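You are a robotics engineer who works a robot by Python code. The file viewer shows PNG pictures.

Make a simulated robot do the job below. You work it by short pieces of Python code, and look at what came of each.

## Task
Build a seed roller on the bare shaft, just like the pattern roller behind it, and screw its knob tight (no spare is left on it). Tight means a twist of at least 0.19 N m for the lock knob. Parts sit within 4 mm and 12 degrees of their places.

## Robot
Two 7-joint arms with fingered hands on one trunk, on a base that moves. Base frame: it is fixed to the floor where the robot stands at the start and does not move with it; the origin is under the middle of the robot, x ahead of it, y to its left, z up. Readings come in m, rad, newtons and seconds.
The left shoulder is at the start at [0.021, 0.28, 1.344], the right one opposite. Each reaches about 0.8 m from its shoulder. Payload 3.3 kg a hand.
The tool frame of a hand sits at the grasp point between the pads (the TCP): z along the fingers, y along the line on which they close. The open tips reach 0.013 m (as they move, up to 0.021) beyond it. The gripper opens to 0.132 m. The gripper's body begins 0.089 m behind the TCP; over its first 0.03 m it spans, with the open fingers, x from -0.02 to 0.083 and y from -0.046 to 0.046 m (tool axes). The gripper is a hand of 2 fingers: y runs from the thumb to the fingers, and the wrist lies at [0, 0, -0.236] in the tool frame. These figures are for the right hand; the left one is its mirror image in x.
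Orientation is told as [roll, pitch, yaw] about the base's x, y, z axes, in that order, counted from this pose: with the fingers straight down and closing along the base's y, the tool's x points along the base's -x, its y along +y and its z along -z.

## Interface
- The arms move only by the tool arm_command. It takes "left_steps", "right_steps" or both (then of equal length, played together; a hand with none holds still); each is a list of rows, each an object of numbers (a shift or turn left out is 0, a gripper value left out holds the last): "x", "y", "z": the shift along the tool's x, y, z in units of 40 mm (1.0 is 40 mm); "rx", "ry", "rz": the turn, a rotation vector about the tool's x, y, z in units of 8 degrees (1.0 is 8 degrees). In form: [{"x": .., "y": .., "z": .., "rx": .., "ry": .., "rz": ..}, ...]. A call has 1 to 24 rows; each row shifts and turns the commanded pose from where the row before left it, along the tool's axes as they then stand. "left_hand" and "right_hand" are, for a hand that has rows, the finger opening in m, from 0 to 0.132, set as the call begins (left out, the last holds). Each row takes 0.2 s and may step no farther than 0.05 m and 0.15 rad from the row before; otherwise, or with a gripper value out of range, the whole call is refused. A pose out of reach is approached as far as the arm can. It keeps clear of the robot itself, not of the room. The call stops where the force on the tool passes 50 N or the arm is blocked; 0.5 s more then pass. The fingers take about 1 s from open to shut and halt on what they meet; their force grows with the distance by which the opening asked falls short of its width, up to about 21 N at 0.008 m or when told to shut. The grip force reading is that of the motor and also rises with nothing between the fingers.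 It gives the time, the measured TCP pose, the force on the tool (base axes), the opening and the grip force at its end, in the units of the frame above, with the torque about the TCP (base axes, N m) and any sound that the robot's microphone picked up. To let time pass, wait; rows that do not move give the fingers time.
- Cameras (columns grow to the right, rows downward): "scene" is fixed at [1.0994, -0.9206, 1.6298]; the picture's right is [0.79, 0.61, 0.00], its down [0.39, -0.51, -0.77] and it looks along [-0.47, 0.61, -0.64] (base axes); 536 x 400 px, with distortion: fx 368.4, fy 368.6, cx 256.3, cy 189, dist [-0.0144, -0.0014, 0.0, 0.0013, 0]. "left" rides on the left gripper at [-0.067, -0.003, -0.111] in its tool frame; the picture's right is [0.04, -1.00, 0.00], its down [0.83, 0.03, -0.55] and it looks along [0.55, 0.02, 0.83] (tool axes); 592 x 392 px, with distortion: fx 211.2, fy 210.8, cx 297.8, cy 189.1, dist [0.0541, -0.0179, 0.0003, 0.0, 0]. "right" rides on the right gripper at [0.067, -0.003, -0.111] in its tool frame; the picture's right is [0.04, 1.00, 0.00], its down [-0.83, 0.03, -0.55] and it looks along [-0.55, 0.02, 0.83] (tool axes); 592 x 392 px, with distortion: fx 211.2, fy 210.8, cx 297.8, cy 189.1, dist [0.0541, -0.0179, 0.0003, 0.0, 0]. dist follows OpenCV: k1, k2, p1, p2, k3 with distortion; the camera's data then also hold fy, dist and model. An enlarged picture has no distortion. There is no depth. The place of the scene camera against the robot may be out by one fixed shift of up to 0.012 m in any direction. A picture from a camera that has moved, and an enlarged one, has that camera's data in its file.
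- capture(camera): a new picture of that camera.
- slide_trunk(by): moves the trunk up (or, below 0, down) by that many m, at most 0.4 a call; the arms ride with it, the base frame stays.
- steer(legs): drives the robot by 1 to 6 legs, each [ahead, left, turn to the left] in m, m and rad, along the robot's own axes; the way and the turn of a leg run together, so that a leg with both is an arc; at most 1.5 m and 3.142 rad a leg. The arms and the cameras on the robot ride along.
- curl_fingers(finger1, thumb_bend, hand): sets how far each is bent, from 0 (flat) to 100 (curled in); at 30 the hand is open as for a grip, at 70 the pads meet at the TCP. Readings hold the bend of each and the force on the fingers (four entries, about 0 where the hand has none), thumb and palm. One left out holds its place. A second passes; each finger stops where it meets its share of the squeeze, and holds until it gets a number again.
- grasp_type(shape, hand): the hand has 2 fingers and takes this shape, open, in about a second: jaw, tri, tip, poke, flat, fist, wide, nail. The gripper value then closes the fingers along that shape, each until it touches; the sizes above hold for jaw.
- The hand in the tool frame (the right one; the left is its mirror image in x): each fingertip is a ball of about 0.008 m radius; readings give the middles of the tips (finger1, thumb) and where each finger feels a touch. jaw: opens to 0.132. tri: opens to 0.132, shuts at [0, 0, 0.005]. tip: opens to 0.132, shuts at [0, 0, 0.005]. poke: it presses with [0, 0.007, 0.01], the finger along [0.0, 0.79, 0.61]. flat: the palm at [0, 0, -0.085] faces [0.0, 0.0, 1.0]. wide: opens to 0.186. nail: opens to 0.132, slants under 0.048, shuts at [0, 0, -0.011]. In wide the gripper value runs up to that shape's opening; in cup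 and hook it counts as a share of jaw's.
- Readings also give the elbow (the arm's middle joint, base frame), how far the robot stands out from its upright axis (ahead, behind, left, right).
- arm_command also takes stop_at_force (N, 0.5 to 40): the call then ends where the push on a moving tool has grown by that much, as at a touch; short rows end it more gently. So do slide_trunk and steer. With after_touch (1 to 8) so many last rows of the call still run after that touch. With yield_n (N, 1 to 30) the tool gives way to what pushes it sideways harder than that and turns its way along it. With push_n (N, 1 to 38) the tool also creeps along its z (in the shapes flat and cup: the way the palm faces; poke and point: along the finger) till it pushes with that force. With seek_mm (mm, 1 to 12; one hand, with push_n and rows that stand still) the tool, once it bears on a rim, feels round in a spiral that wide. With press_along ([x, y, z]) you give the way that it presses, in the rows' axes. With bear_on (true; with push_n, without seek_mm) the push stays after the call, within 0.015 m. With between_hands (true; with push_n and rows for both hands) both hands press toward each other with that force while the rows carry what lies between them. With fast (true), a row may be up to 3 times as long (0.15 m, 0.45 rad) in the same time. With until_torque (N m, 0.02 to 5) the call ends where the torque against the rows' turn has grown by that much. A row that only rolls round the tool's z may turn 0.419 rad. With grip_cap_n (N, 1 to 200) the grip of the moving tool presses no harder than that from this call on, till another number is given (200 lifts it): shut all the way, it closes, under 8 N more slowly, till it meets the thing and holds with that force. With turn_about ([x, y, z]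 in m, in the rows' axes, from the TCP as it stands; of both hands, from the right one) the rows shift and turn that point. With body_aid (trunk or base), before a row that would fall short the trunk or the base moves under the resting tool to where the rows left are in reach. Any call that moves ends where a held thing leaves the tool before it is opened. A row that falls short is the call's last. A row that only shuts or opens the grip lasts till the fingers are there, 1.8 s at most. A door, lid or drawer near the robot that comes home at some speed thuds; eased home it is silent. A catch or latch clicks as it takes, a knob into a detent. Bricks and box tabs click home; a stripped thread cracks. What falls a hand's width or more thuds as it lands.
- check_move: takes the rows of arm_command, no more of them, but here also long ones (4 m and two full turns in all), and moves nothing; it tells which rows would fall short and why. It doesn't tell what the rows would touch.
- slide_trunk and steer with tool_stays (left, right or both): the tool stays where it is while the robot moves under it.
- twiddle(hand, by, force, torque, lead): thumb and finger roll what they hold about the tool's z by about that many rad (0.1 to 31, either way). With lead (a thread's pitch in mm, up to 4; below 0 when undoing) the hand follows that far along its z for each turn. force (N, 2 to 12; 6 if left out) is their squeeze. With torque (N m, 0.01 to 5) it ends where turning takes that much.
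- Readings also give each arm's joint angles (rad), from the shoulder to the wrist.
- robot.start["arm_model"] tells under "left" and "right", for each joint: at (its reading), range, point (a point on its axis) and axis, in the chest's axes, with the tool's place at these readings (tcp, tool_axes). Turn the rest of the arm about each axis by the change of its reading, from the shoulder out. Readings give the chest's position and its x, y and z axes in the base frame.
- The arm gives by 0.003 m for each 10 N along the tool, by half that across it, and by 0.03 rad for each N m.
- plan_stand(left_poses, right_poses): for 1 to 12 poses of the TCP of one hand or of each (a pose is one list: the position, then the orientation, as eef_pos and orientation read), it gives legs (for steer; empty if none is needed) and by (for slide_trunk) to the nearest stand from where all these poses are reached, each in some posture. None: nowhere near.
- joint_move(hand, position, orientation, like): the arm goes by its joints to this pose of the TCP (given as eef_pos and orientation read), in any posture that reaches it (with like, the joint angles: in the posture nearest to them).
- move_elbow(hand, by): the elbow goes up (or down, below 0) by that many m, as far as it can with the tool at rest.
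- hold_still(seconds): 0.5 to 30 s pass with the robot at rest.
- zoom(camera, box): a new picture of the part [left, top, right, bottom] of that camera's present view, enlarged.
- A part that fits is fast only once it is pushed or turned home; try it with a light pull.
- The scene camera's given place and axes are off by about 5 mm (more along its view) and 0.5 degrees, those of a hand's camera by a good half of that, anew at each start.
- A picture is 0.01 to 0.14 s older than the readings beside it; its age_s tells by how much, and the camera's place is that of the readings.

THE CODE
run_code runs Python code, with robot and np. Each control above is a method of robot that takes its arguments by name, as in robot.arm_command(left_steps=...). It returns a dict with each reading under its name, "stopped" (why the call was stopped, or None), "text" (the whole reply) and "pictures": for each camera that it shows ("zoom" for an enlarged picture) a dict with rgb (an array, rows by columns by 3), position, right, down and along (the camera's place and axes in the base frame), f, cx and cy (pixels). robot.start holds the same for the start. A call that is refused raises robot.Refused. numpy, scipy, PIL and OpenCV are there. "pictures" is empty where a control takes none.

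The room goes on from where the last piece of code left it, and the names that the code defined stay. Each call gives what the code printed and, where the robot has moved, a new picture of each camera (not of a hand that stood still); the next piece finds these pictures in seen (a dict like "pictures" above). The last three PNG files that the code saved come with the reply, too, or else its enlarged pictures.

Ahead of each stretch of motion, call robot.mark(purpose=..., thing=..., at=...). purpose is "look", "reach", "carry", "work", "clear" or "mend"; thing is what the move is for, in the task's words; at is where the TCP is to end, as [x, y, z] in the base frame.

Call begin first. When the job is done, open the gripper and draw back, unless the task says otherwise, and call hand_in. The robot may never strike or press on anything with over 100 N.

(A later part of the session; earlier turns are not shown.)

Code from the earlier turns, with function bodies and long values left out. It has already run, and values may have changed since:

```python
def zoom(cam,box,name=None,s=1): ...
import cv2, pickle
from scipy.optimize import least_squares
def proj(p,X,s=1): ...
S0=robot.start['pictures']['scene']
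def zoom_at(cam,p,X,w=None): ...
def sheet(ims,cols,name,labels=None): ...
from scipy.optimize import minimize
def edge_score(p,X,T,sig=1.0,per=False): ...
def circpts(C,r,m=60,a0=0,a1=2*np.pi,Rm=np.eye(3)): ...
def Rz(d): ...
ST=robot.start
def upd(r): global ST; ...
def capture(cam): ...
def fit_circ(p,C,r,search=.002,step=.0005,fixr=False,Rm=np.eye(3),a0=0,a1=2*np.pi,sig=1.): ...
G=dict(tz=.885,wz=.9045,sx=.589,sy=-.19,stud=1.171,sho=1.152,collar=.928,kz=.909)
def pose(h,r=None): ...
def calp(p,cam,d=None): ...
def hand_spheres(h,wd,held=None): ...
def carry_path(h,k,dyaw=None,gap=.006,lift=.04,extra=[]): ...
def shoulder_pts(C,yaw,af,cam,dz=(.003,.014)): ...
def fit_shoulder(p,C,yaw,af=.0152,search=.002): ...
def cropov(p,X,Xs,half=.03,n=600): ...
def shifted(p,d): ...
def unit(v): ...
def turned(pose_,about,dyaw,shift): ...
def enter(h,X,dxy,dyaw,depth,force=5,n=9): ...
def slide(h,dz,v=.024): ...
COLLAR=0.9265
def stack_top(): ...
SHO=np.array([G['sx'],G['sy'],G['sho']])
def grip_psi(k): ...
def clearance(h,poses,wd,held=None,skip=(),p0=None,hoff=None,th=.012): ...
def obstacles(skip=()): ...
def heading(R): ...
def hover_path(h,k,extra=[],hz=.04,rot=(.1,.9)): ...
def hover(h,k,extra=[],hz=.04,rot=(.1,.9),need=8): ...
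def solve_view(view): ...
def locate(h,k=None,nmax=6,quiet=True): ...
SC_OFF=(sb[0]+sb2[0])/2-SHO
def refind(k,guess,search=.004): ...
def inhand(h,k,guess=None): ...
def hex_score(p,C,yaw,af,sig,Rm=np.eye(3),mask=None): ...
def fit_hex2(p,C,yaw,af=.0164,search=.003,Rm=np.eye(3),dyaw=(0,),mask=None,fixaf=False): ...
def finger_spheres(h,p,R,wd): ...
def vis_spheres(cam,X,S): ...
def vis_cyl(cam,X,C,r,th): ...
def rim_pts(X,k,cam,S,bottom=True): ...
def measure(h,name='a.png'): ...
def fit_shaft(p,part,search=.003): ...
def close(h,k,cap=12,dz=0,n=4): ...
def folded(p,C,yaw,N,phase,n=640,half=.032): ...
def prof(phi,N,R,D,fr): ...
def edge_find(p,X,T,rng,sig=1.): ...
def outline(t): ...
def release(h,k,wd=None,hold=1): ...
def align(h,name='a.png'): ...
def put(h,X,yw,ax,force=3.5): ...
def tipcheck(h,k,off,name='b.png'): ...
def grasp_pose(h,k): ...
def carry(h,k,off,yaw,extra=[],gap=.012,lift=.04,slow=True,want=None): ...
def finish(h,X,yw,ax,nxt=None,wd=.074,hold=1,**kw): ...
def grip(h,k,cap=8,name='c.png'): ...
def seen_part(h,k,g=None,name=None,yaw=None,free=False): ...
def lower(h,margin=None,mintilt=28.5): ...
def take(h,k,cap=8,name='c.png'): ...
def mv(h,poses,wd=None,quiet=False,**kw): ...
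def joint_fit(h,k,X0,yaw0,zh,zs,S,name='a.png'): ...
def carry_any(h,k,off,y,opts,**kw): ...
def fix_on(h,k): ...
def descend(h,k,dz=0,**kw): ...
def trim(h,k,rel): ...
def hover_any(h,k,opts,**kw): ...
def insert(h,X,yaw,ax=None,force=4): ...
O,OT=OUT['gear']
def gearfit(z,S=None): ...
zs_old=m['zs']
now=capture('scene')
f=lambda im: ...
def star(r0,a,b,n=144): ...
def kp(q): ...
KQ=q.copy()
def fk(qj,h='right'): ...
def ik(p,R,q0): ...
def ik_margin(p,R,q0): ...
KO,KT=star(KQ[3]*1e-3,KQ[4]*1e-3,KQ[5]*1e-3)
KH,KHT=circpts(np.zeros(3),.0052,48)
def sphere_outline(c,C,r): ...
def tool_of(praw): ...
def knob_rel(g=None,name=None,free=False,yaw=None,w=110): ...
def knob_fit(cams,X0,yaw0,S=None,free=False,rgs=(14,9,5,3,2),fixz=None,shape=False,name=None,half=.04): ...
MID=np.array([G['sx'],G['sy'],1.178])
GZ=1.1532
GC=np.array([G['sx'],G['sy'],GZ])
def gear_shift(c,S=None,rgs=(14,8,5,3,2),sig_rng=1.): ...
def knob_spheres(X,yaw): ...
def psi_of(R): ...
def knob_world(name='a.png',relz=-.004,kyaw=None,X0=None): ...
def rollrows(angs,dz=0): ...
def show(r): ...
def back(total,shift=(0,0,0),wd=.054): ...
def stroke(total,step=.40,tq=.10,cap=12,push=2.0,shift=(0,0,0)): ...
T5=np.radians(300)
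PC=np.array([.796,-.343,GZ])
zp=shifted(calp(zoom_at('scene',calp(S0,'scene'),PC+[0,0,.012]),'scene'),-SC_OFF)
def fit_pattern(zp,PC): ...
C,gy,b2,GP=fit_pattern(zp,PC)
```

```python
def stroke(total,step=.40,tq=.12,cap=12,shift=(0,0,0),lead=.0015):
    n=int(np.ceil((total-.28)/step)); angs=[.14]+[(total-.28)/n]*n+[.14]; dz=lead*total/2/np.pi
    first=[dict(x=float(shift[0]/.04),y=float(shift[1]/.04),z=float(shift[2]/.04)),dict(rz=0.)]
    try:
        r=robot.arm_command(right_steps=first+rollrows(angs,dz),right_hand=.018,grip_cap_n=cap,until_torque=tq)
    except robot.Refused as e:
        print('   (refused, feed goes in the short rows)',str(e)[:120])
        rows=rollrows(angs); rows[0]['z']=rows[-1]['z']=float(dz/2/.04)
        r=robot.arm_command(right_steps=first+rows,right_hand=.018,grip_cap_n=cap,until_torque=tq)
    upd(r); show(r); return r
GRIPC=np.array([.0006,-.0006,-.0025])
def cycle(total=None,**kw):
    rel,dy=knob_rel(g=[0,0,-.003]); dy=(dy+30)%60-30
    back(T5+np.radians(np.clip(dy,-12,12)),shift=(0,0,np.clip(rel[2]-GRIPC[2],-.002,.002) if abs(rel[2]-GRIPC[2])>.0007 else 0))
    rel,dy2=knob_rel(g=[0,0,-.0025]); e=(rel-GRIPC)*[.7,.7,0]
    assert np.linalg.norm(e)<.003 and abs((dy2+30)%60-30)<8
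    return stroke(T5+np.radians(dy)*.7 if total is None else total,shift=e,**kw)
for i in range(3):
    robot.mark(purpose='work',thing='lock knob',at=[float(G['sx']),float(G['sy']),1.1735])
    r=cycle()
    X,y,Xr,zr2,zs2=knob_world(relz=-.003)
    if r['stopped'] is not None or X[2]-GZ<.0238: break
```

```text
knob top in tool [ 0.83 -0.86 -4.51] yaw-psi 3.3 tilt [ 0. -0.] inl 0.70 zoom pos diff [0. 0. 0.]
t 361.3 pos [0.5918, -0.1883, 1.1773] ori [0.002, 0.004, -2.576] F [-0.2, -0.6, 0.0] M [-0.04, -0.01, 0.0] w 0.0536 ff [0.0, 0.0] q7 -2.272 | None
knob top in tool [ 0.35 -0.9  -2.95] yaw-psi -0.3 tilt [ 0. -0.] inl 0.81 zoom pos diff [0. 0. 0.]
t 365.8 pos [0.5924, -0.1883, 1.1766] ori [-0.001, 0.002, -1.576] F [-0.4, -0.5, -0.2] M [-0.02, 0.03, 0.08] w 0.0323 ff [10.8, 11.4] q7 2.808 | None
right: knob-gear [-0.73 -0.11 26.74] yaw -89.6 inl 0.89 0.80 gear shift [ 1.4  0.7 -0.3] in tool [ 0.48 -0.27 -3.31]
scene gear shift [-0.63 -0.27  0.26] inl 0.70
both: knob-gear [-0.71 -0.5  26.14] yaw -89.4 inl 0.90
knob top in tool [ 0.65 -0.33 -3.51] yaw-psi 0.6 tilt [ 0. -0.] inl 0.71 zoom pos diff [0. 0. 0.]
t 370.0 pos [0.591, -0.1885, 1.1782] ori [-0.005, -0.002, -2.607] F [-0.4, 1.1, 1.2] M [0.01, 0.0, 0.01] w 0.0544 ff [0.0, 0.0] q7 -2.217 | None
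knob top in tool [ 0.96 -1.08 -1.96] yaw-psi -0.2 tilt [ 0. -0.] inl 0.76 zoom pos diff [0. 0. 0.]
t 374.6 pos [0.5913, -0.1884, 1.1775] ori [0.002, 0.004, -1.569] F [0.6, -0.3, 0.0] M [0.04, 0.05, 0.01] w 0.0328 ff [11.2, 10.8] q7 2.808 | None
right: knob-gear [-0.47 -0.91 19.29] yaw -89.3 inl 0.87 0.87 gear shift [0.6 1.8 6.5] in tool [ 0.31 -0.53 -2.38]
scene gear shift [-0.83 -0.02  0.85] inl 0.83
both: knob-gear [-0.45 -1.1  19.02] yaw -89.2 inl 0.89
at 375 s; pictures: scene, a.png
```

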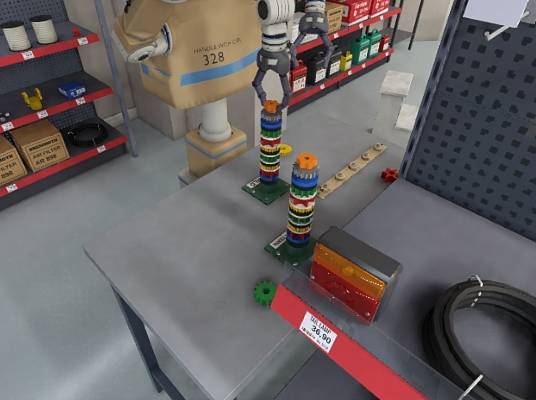

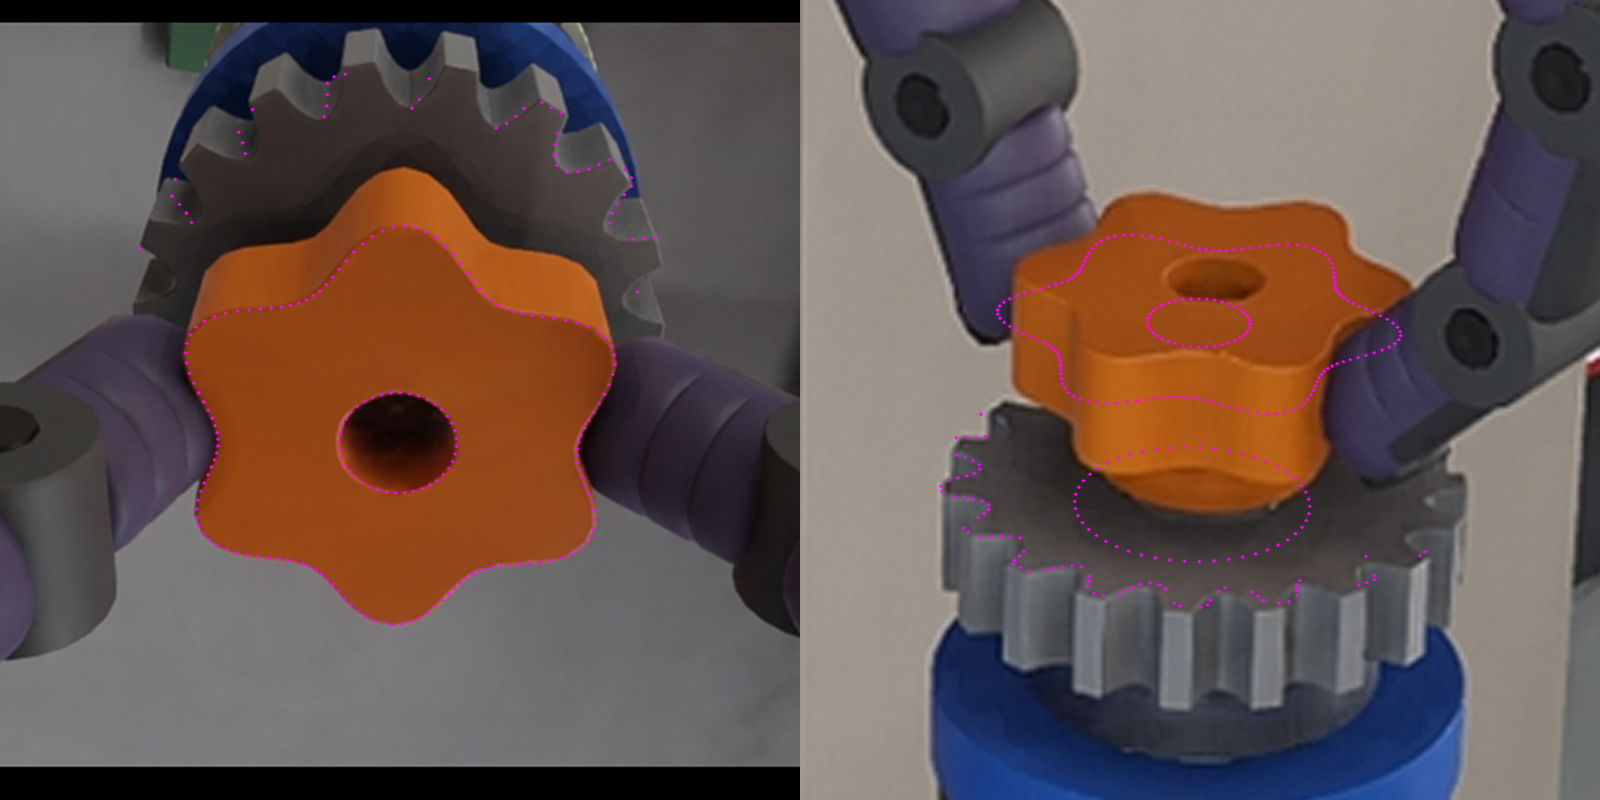

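```python
def gear_shift(c,S=None,rgs=(14,8,5,3,2),sig_rng=1.):
    al=unit(GC-c['position']); ppm=c['f']/np.linalg.norm(GC-c['position'])*1e-3; best=None
    for y0 in np.arange(-9,9.1,3):
        q=np.array([0,0,0,y0]); f=lambda q:(O@Rz(G['syaw']+q[3]).T+GC+q[:3]*1e-3,OT@Rz(G['syaw']+q[3]).T)
        for it,rg in enumerate(rgs):
            P,T=f(q); uv,n,w=edge_find(c,P,T,max(2,int(round(rg*ppm/5))))
            if S is not None: w=w*vis_spheres(c['position'],P,S)
            o=least_squares(lambda q:np.r_[((proj(c,f(q)[0])-uv)*n).sum(1)*np.sqrt(w)/.7,np.tile(q[:3]@al/sig_rng/2,16)],q,loss='cauchy' if it else 'soft_l1',f_scale=1.5); q=o.x
        e=o.fun[:-16]; sc=np.sum((np.abs(e)<1.5)&(e!=0))
        if best is None or sc>best[0]: best=(sc,q,e,f(q)[0][w>0])
    sc,q,e,P=best; print('      gear turn %.1f deg (%d pts)'%(q[3],sc))
    return q[:3]*1e-3,float(np.mean(np.abs(e[e!=0])<1.5)),P
X,y,Xr,zr2,zs2=knob_world(relz=-.003)
b=np.asarray(capture('scene')['rgb']); zb=zoom('scene',[226,150,315,216]); zb2=zoom('scene',[226,100,315,166])
f=lambda im: cv2.resize(im[150:216,226:315].astype(np.uint8),(536,400),interpolation=cv2.INTER_CUBIC)
sheet([f(np.asarray(now['rgb'])),f(b),np.asarray(zb['rgb']).astype(np.uint8)[:400,:536],np.asarray(zb2['rgb']).astype(np.uint8)[:400,:536]],2,'b.png')
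```

```text
gear turn -3.5 deg (89 pts)
right: knob-gear [ 0.16 -0.09 24.39] yaw -89.3 inl 0.89 0.96 gear shift [-0.1  1.   1.4] in tool [ 0.28 -0.54 -2.36]
      gear turn -3.5 deg (107 pts)
scene gear shift [-0.39 -0.04  0.33] inl 0.95
both: knob-gear [ 0.18  0.11 24.66] yaw -89.3 inl 0.90
Traceback (most recent call last):
  File "code122", line 17, in <module>
    sheet([f(np.asarray(now['rgb'])),f(b),np.asarray(zb['rgb']).astype(np.uint8)[:400,:536],np.asarray(zb2['rgb']).astype(np.uint8)[:400,:536]],2,'b.png')
    ~~~~~^^^^^^^^^^^^^^^^^^^^^^^^^^^^^^^^^^^^^^^^^^^^^^^^^^^^^^^^^^^^^^^^^^^^^^^^^^^^^^^^^^^^^^^^^^^^^^^^^^^^^^^^^^^^^^^^^^^^^^^^^^^^^^^^^^^^^^^^^^^^^^^^^
  File "code7", line 28, in sheet
    out[i//cols*h:(i//cols+1)*h,i%cols*w:(i%cols+1)*w]=im
    ~~~^^^^^^^^^^^^^^^^^^^^^^^^^^^^^^^^^^^^^^^^^^^^^^^
ValueError: could not broadcast input array from shape (396,536,3) into shape (400,536,3)
at 375 s; pictures: a.png
```

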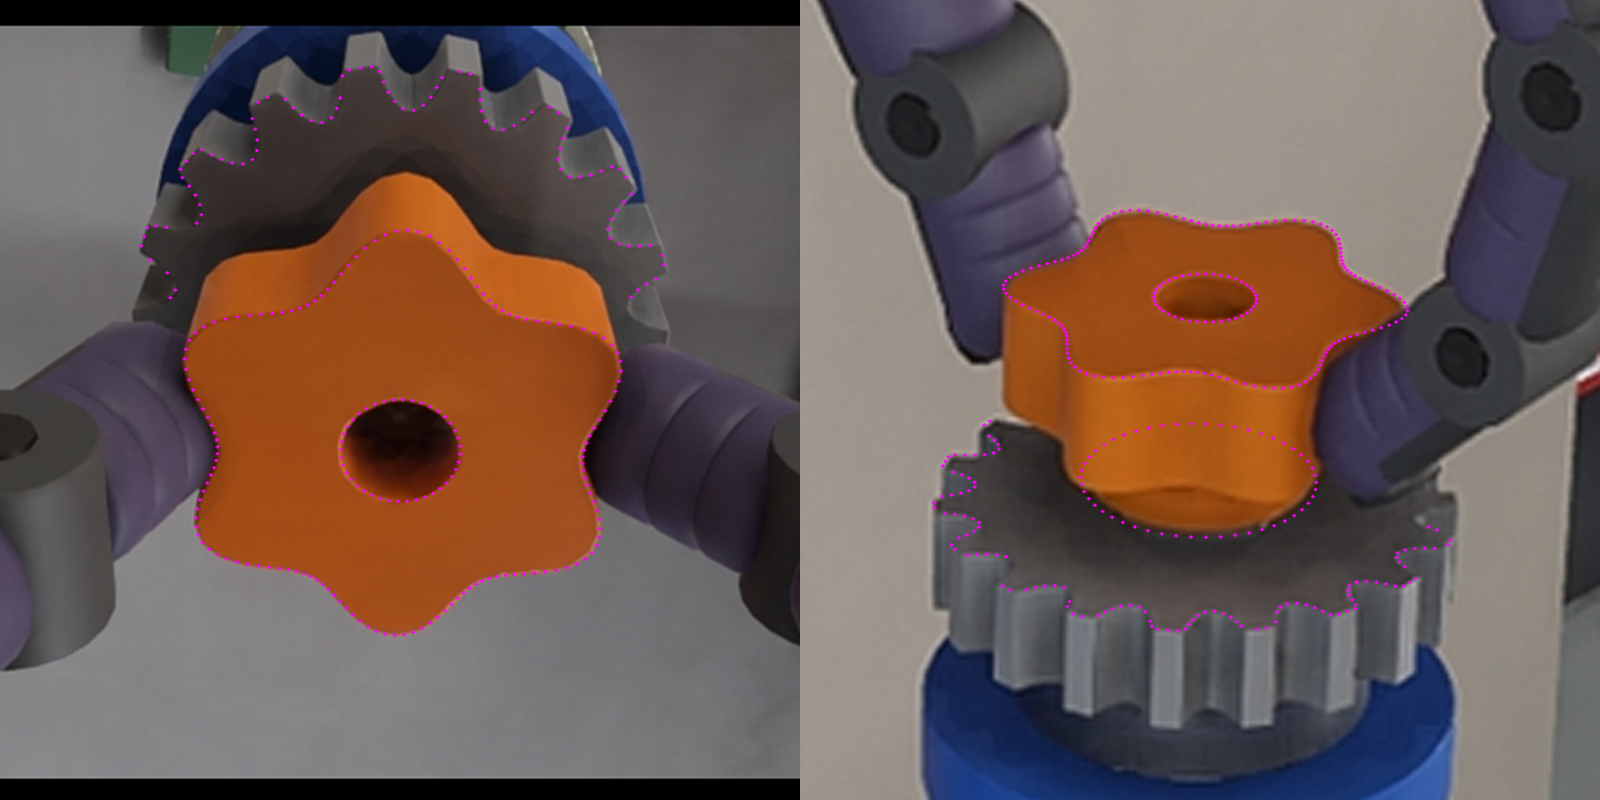

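```python
zn=shifted(calp(zoom_at('scene',calp(S0,'scene'),SHO+[0,0,.018]),'scene'),-SC_OFF)
Cw=np.array([G['sx'],G['sy'],1.095])
A=cropov(zs_old,Cw,[],half=.04,n=800)[100:600]; Bn=cropov(zn,Cw,[],half=.04,n=800)[100:600]
b=np.asarray(capture('scene')['rgb'])
f=lambda im: cv2.resize(im[150:210,232:312].astype(np.uint8),(800,600),interpolation=cv2.INTER_CUBIC)[100:600]
sheet([A,f(np.asarray(now['rgb'])),Bn,f(b)],2,'b.png')
```

```text
at 375 s; pictures: b.png
```

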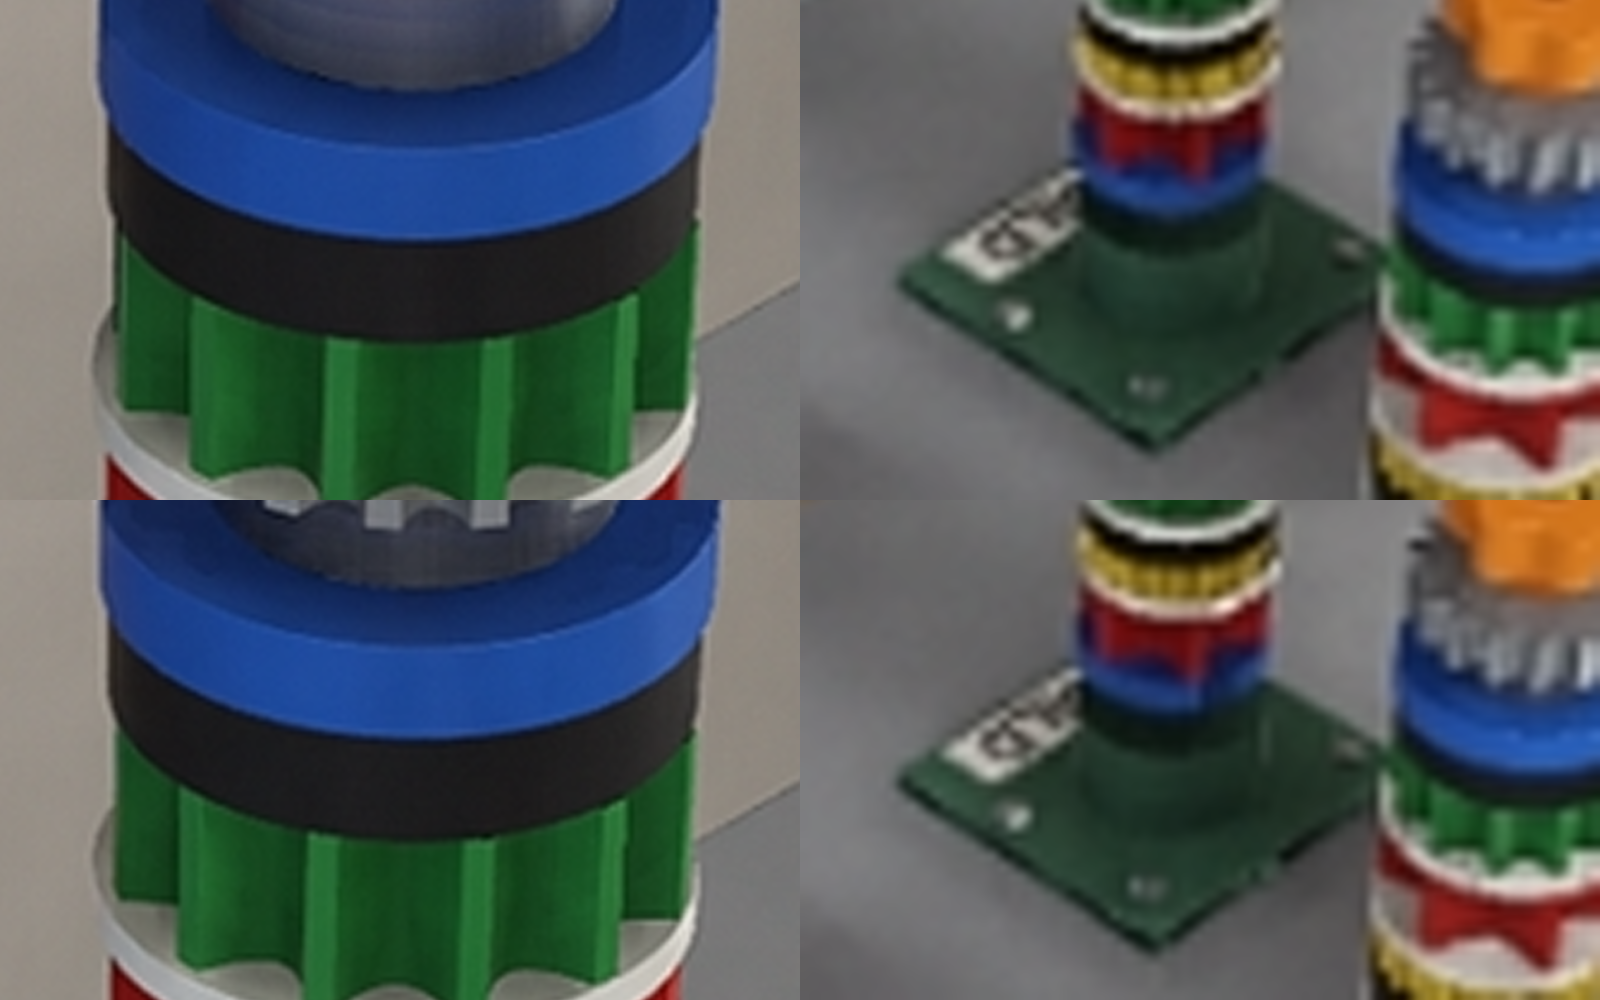

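```python
for step in(.40,.27):
    robot.mark(purpose='work',thing='lock knob',at=[float(G['sx']),float(G['sy']),1.1735])
    r=cycle(step=step,tq=.11)
    X,y,Xr,zr2,zs2=knob_world(relz=-.003)
    if r['stopped'] is not None or X[2]-GZ<.0228: break
```

```text
knob top in tool [ 0.53 -0.58 -2.76] yaw-psi 0.8 tilt [ 0. -0.] inl 0.61 zoom pos diff [0. 0. 0.]
t 379.0 pos [0.591, -0.1884, 1.1779] ori [0.0, 0.0, -2.598] F [-0.2, -1.0, -0.8] M [-0.03, -0.01, 0.0] w 0.0539 ff [0.0, 0.0] q7 -2.227 | None
knob top in tool [ 0.89 -0.73 -1.89] yaw-psi -0.2 tilt [ 0. -0.] inl 0.80 zoom pos diff [0. 0. 0.]
t 382.9 pos [0.5916, -0.1883, 1.1753] ori [-0.002, -0.001, -0.196] F [-1.1, 0.9, 0.6] M [0.07, -0.02, -0.2] w 0.0334 ff [9.9, 10.3] q7 1.459 | stopped in row 15 (right hand): the torque grew by the amount asked; the commanded pose is now the measured one
     ['stopped in row 15 (right hand): the torque grew by the amount asked; the commanded pose is now the measured one']
      gear turn 4.2 deg (77 pts)
right: knob-gear [ 0.85  0.24 22.39] yaw -7.8 inl 0.95 0.93 gear shift [ 0.4 -0.2  1.3] in tool [-0.6  -0.57 -2.22]
      gear turn 3.9 deg (118 pts)
scene gear shift [-0.39 -0.14  0.2 ] inl 0.98
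both: knob-gear [ 0.06  0.33 23.57] yaw -7.9 inl 0.84
at 383 s; pictures: scene, right, a.png
```

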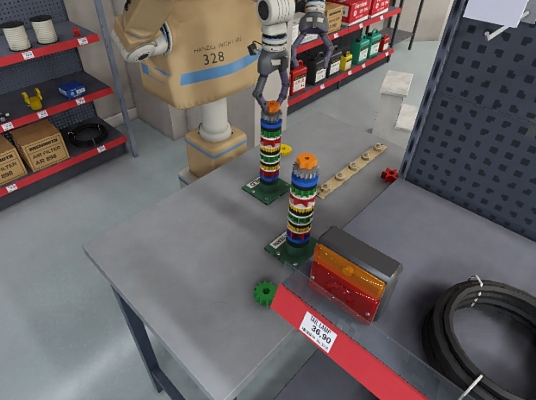

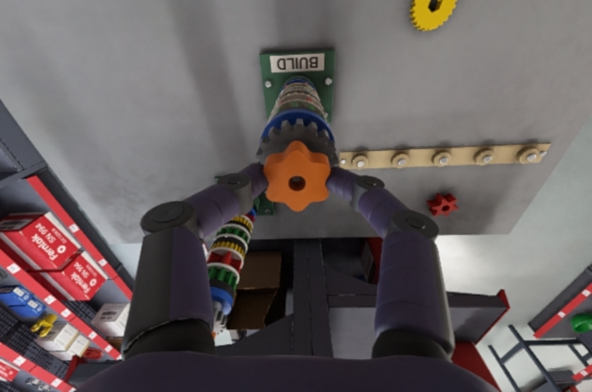

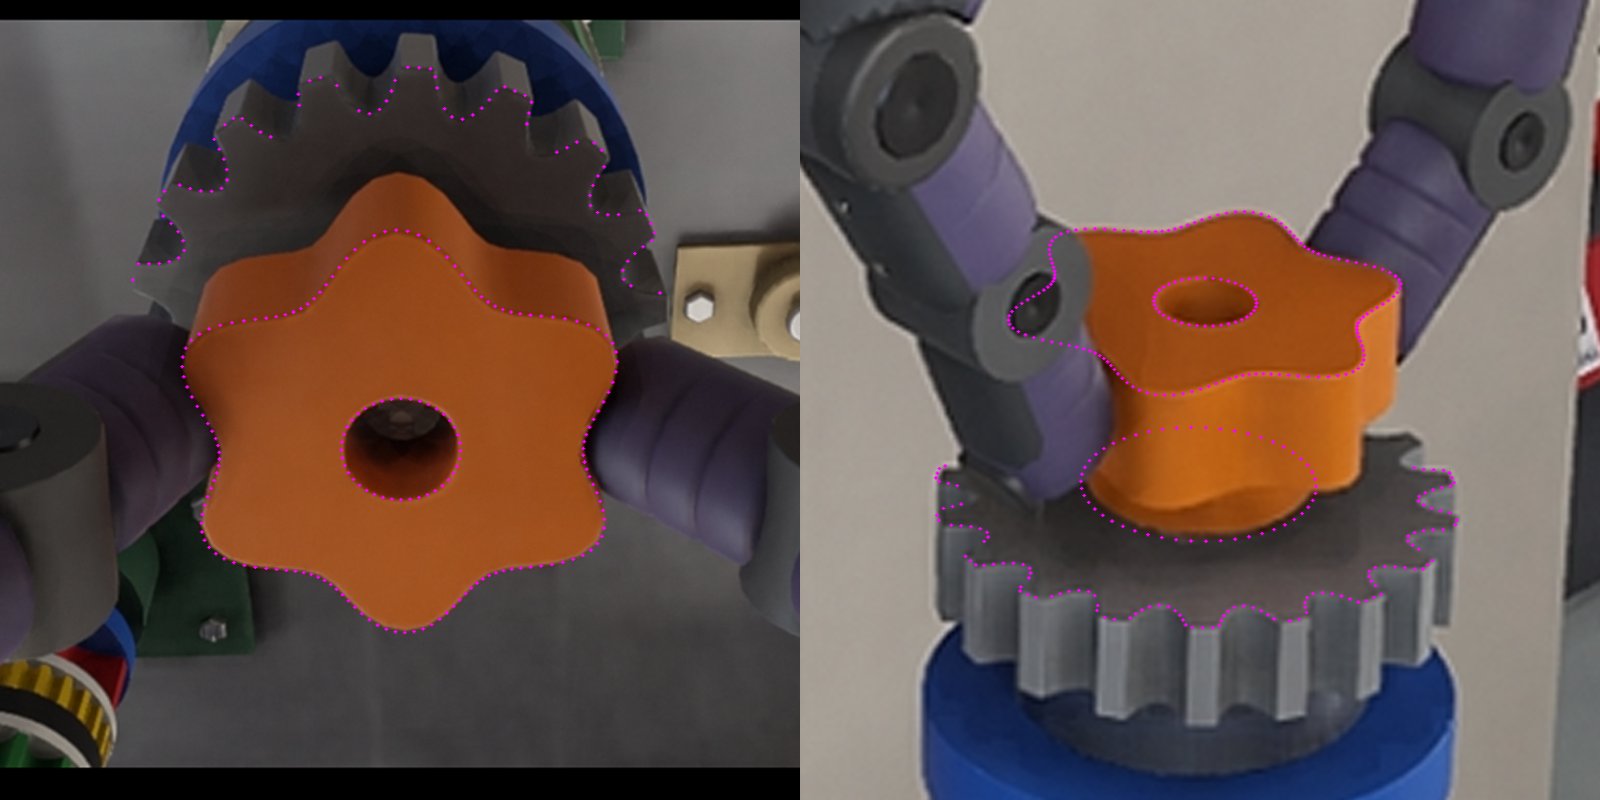

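```python
print(r['text'])
pl=calp(capture('left'),'left'); zl=calp(zoom_at('left',pl,MID-[0,0,.012],w=99),'left')
zlp=calp(zoom_at('left',pl,C+[0,0,.012],w=99),'left')
zn=shifted(calp(zoom_at('scene',calp(S0,'scene'),SHO+[0,0,.018]),'scene'),-SC_OFF)
sheet([cropov(zl,GC+[0,0,.008],[],half=.04,n=800),cropov(zlp,C+[0,0,.008],[],half=.04,n=800)],2,'a.png')
Cw=np.array([G['sx'],G['sy'],1.09])
sheet([cropov(zs_old,Cw,[],half=.05,n=800),cropov(zn,Cw,[],half=.05,n=800)],2,'b.png')
```

```text
time: 382.9
left_eef_pos: [0.5396, 0.0935, 1.1859]
left_orientation: [0.003, 0.487, 2.131]
left_ft_force: [0.6, 0.2, 0.4]
left_moment: [-0.01, 0.0, 0.01]
left_gripper_width: 0.0746
left_grip_force: 0.0
left_shape: jaw
left_bend: [48.0, 48.0]
left_finger forces: [0.1, 0.0, 0.1, 0.1, 0.0, 0.0]
left_fingertips: [[0.0003, 0.0455, 0.0067], [0.0007, -0.0459, 0.0046]]
left_joint angles: [2.33, 0.815, -1.614, 2.464, -1.11, 0.335, 0.963]
left_elbow: [0.4503, 0.4177, 1.4438]
right_eef_pos: [0.5916, -0.1883, 1.1753]
right_orientation: [-0.002, -0.001, -0.196]
right_ft_force: [-1.1, 0.9, 0.6]
right_moment: [0.07, -0.02, -0.2]
right_gripper_width: 0.0334
right_grip_force: 11.6
right_shape: jaw
right_bend: [60.0, 60.0]
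right_finger forces: [9.9, 0.1, 0.0, 0.0, 10.3, 0.1]
right_fingertips: [[0.0009, 0.0236, 0.0059], [0.0, -0.0243, 0.0044]]
right_touch: [[0.0004, 0.019, 0.0046], [-0.0006, -0.018, 0.0039]]
right_joint angles: [2.363, 0.072, -2.061, 1.501, -1.218, 0.805, 1.459]
right_elbow: [0.4206, -0.3303, 1.4888]
right joints allow a turn about the tool's z of: [1.571, -4.887]
trunk travel left (down, up): [-0.573, 0.187]
robot x, y, heading: [0.2157, -0.0295, -0.109]
stands out: [0.44, 0.307, 0.535, 0.344]
chest position: [0.22, -0.0282, 1.2909]
chest axes: [[0.9934, -0.114, -0.0106], [0.114, 0.9935, -0.0011], [0.0107, -0.0001, 0.9999]]
stopped in row 15 (right hand): the torque grew by the amount asked; the commanded pose is now the measured one
at 383 s; pictures: a.png, b.png
```

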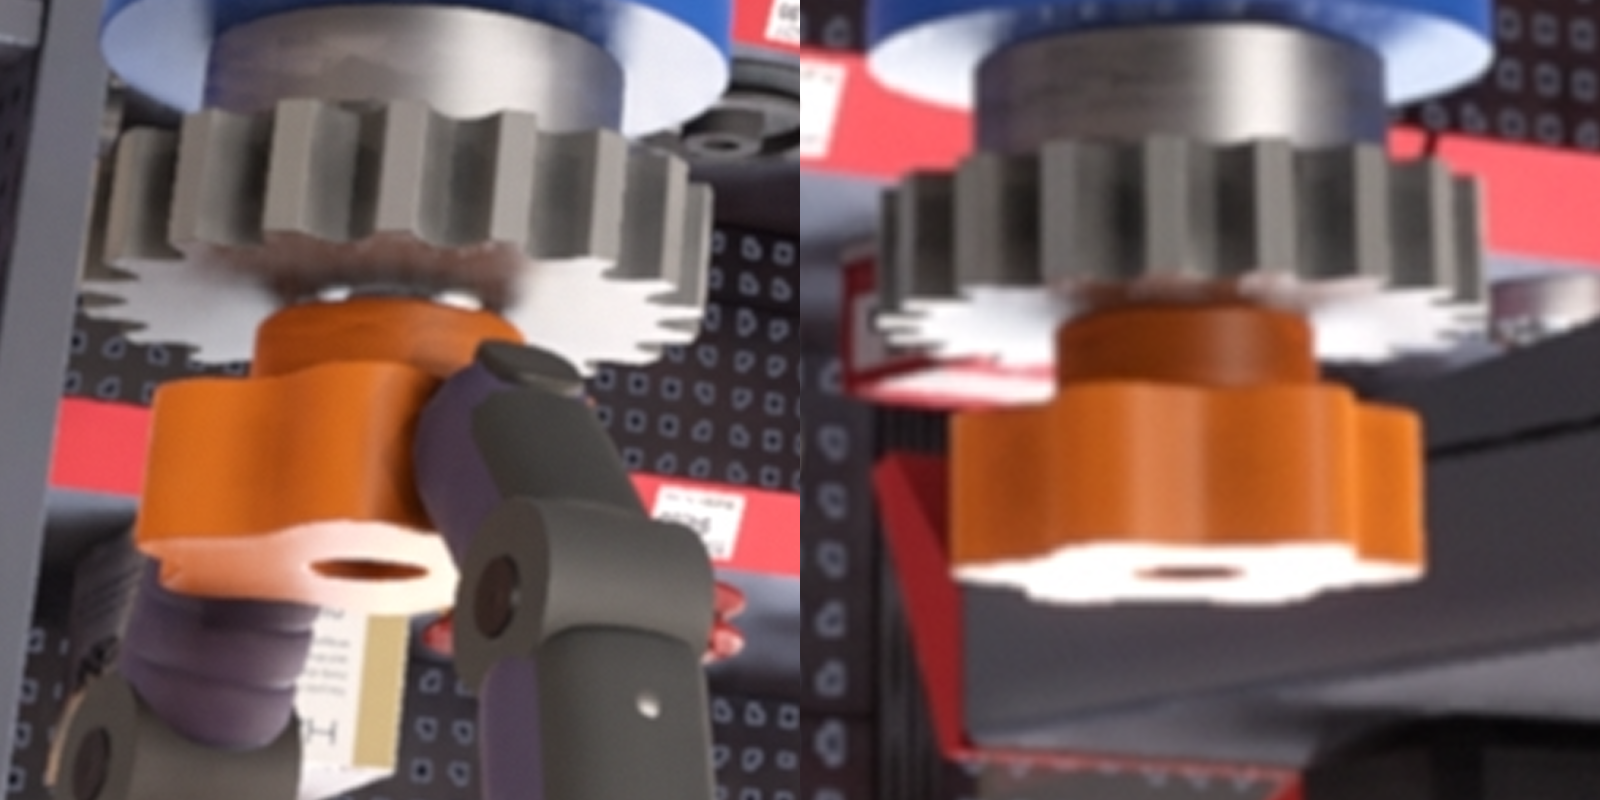

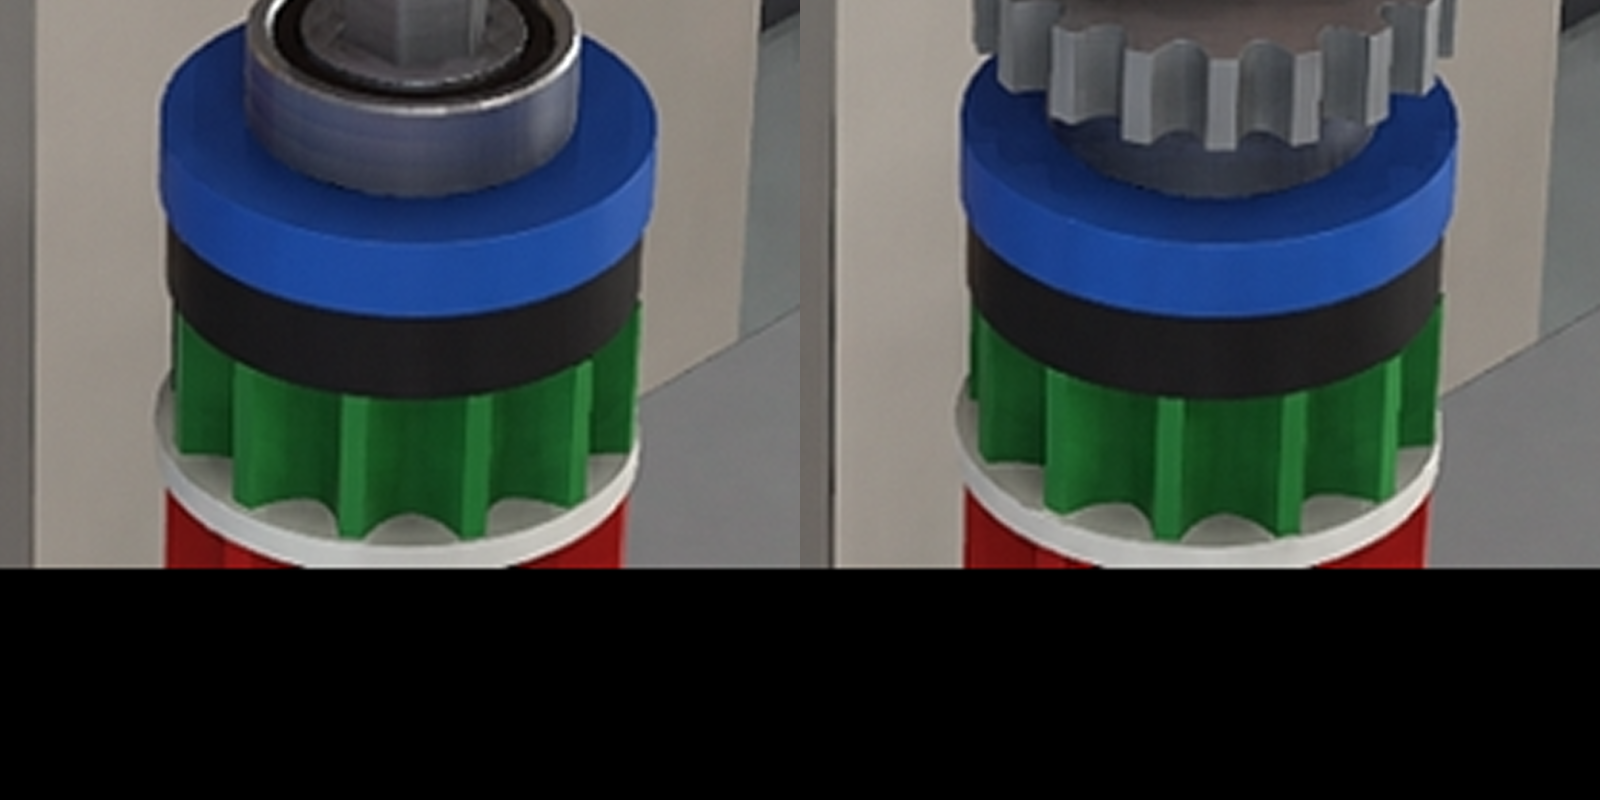

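```python
def heights(c,C0,gyaws,kyaws,S=None,tag=''):
    al=unit(C0-c['position']); e1=unit(np.cross(al,[0,0,1.])); e2=np.cross(e1,al)
    def gp(q): return O@Rz(q[2]).T+C0+(q[0]*e1+q[1]*e2)*1e-3,OT@Rz(q[2]).T
    def scg(q,sg):
        P,T=gp(q); return -edge_score(c,P,T,sig=sg)
    q=min([np.array([a,b,yw]) for a in np.arange(-5,5.1,.7) for b in np.arange(-4,4.1,.5) for yw in gyaws],key=lambda q:scg(q,2.))
    q=minimize(scg,q,args=(1.2,),method='Nelder-Mead',options=dict(initial_simplex=np.vstack([q,q+np.eye(3)*.3]))).x
    Cg=C0+(q[0]*e1+q[1]*e2)*1e-3
    def kpz(k): 
        P=np.vstack([star(KQ[3]*1e-3-.0003,KQ[4]*1e-3,KQ[5]*1e-3)[0]@Rz(k[1]).T,circpts(np.zeros(3),.0056,48)[0]])+Cg+[0,0,k[0]*1e-3]+e1*k[2]*1e-3
        T=np.vstack([KT@Rz(k[1]).T,KHT]); 
        if S is not None: v=vis_spheres(c['position'],P,S); P,T=P[v>0],T[v>0]
        return P,T
    sk=lambda k,sg:-edge_score(c,*kpz(k),sig=sg)
    k=min([np.array([z,yw,0.]) for z in np.arange(19,27,.3) for yw in kyaws],key=lambda k:sk(k,2.))
    k=minimize(sk,k,args=(1.2,),method='Nelder-Mead',options=dict(initial_simplex=np.vstack([k,k+np.eye(3)*.3]))).x
    print(tag,'gear',np.round(q,2),'%.2f'%-scg(q,1.2),'knob height %.2f yaw %.1f side %.2f'%tuple(k),'%.2f'%-sk(k,1.2))
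    return Cg,k,cropov(c,Cg+[0,0,.008],[gp(q)[0],kpz(k)[0],circpts(Cg,.012,60)[0]],half=.04,n=800)
FS=finger_spheres('right',*pose('right'),ST['right_gripper_width'])
a1=heights(zl,GC,[G['syaw']+4],[-8],FS,'build left')
a2=heights(zlp,C,[13],[24],None,'pattern left')
a3=heights(zn,GC,[G['syaw']+4],[-8],FS,'build scene')
a4=heights(zp,C,[13],[24],None,'pattern scene')
sheet([a1[2][150:750],a2[2][150:750],a3[2][100:700],a4[2][100:700]],2,'a.png')
```

```text
build left gear [ 1.33 -0.18 57.91] 0.33 knob height 23.65 yaw -7.9 side -0.30 0.41
pattern left gear [ 3.78  1.64 12.42] 0.32 knob height 21.52 yaw 23.8 side -2.41 0.48
build scene gear [-0.1   0.19 57.11] 0.23 knob height 23.77 yaw -7.9 side 0.33 0.34
pattern scene gear [-0.7   0.21 14.54] 0.20 knob height 22.02 yaw 23.6 side 0.19 0.34
at 383 s; pictures: a.png
```

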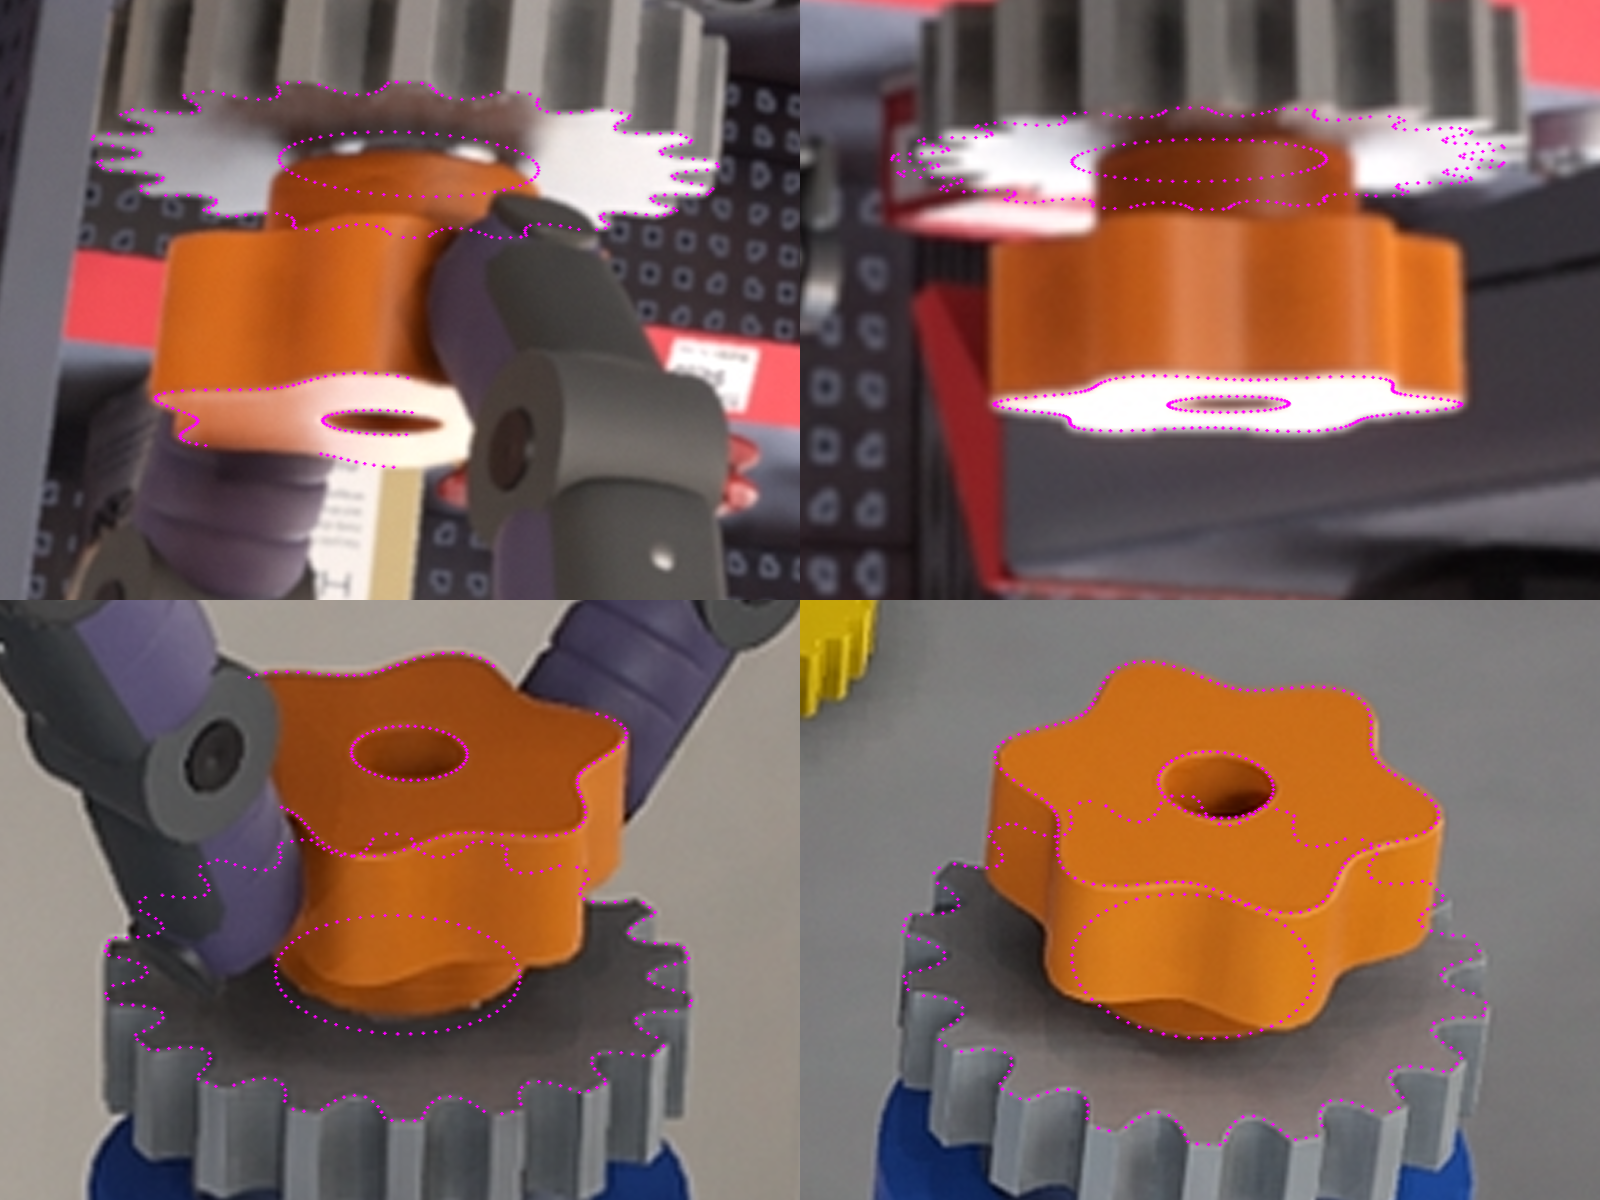

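```python
# triangulate knob-top centres of both rollers from scene + left + right
def cen_ray(c,Cg,k):
    al=unit(Cg-c['position']); e1=unit(np.cross(al,[0,0,1.])); P=Cg+[0,0,k[0]*1e-3]+e1*k[2]*1e-3
    return c['position'],unit(P-c['position'])
def meet(rays):
    A=sum(np.eye(3)-np.outer(d,d) for o,d in rays); b=sum((np.eye(3)-np.outer(d,d))@o for o,d in rays); X=np.linalg.solve(A,b)
    return X,[round(float(np.linalg.norm(np.cross(X-o,d))*1e3),2) for o,d in rays]
# same left picture for both: shift the left camera so that the build agrees with the scene
Xb=a3[0]+[0,0,a3[1][0]*1e-3]; o,d=cen_ray(zl,a1[0],a1[1]); miss=(Xb-o)-d*((Xb-o)@d); print('left miss at build',miss*1e3)
o2,d2=cen_ray(zlp,a2[0],a2[1])
for sc_ in(1,np.linalg.norm(C-o)/np.linalg.norm(Xb-o)):
    print('pattern knob top',meet([(o2+miss*sc_,d2),cen_ray(zp,a4[0],a4[1])]),' build',Xb)
# scene only: the stands share the table, so use the foot of the pattern for its axis
zf=shifted(calp(zoom_at('scene',calp(S0,'scene'),np.array([C[0],C[1],.95])),'scene'),-SC_OFF); zf2=shifted(calp(zoom_at('scene',calp(S0,'scene'),np.array([G['sx'],G['sy'],.95])),'scene'),-SC_OFF)
for nm,c,X0 in(('pattern',zf,C),('build',zf2,GC)):
    print(nm,fit_circ(c,np.array([X0[0],X0[1],COLLAR+.022]),.030,search=.005,fixr=True,a0=np.radians(-150),a1=np.radians(20)))
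sheet([cropov(zf,np.array([C[0],C[1],.94]),[circpts(np.array([C[0],C[1],COLLAR+.024]),.03,80)[0]],half=.06,n=700),cropov(zf2,np.array([GC[0],GC[1],.94]),[circpts(np.array([GC[0],GC[1],COLLAR+.024]),.03,80)[0]],half=.06,n=700)],2,'a.png')
```

```text
left miss at build [0.8952 0.1743 0.4427]
pattern knob top (array([ 0.797 , -0.3419,  1.1766]), [0.04, 0.04])  build [ 0.5931 -0.1882  1.1771]
pattern knob top (array([ 0.7973, -0.342 ,  1.1769]), [0.29, 0.29])  build [ 0.5931 -0.1882  1.1771]
pattern (array([ 0.7969, -0.3417,  0.9485]), np.float64(29.841762987307135), np.float64(0.3405086100101471))
build (array([ 0.5924, -0.1878,  0.9485]), np.float64(30.311202908247964), np.float64(0.3341561555862427))
at 383 s; pictures: a.png
```

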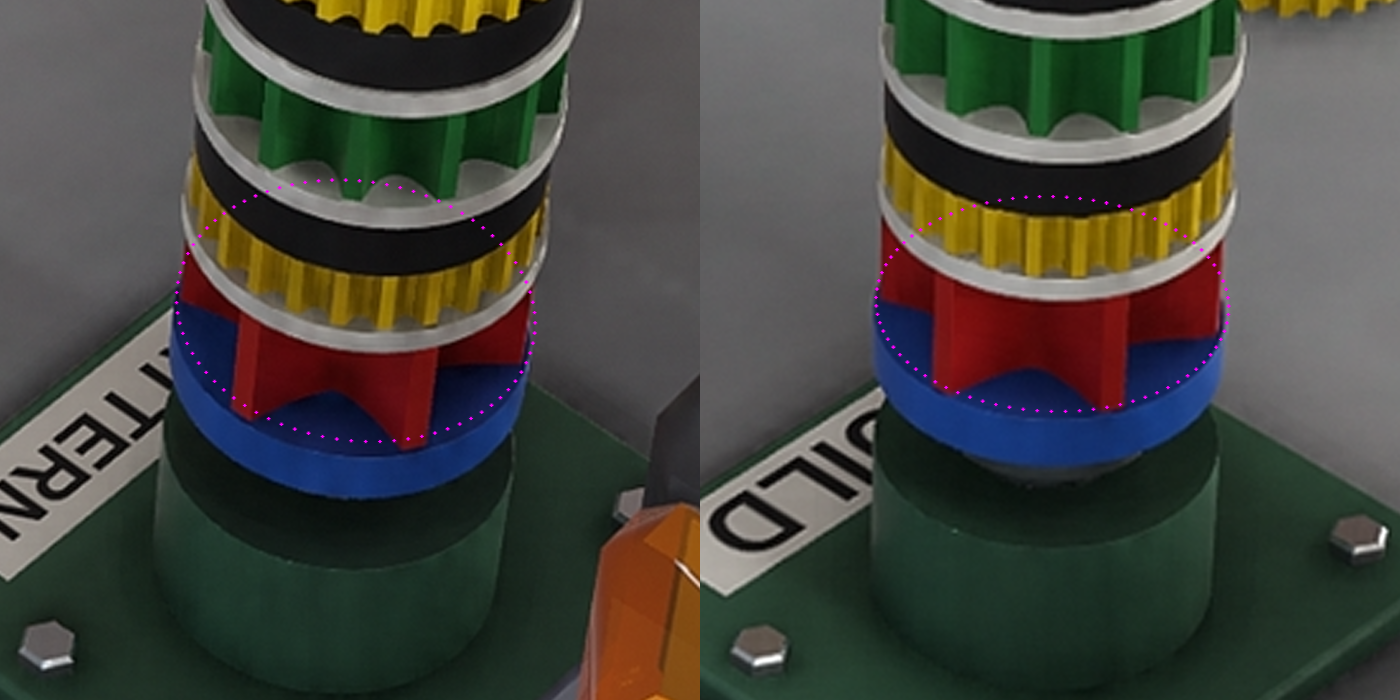

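```python
robot.mark(purpose='work',thing='lock knob',at=[float(x) for x in pose('right')[0]])
r=upd(robot.arm_command(right_steps=rollrows([.035]*5)+[dict(rz=0.)]*2,right_hand=.018,grip_cap_n=18,until_torque=.42)); show(r)
X,y,Xr,zr2,zs2=knob_world(relz=-.003)
```

```text
t 384.4 pos [0.5919, -0.188, 1.1752] ori [-0.001, 0.002, -0.373] F [-0.8, 0.0, 0.5] M [0.0, 0.0, 0.11] w 0.0325 ff [16.8, 17.2] q7 1.644 | None
      gear turn -2.1 deg (78 pts)
right: knob-gear [ 0.95  0.16 22.23] yaw -14.8 inl 0.95 0.91 gear shift [-1.2  1.1  2.1] in tool [-0.61 -0.21 -2.12]
      gear turn -2.6 deg (114 pts)
scene gear shift [0.13 0.33 0.36] inl 0.97
both: knob-gear [ 0.15  0.43 23.48] yaw -15.0 inl 0.85
at 384 s; pictures: scene, right, a.png
```

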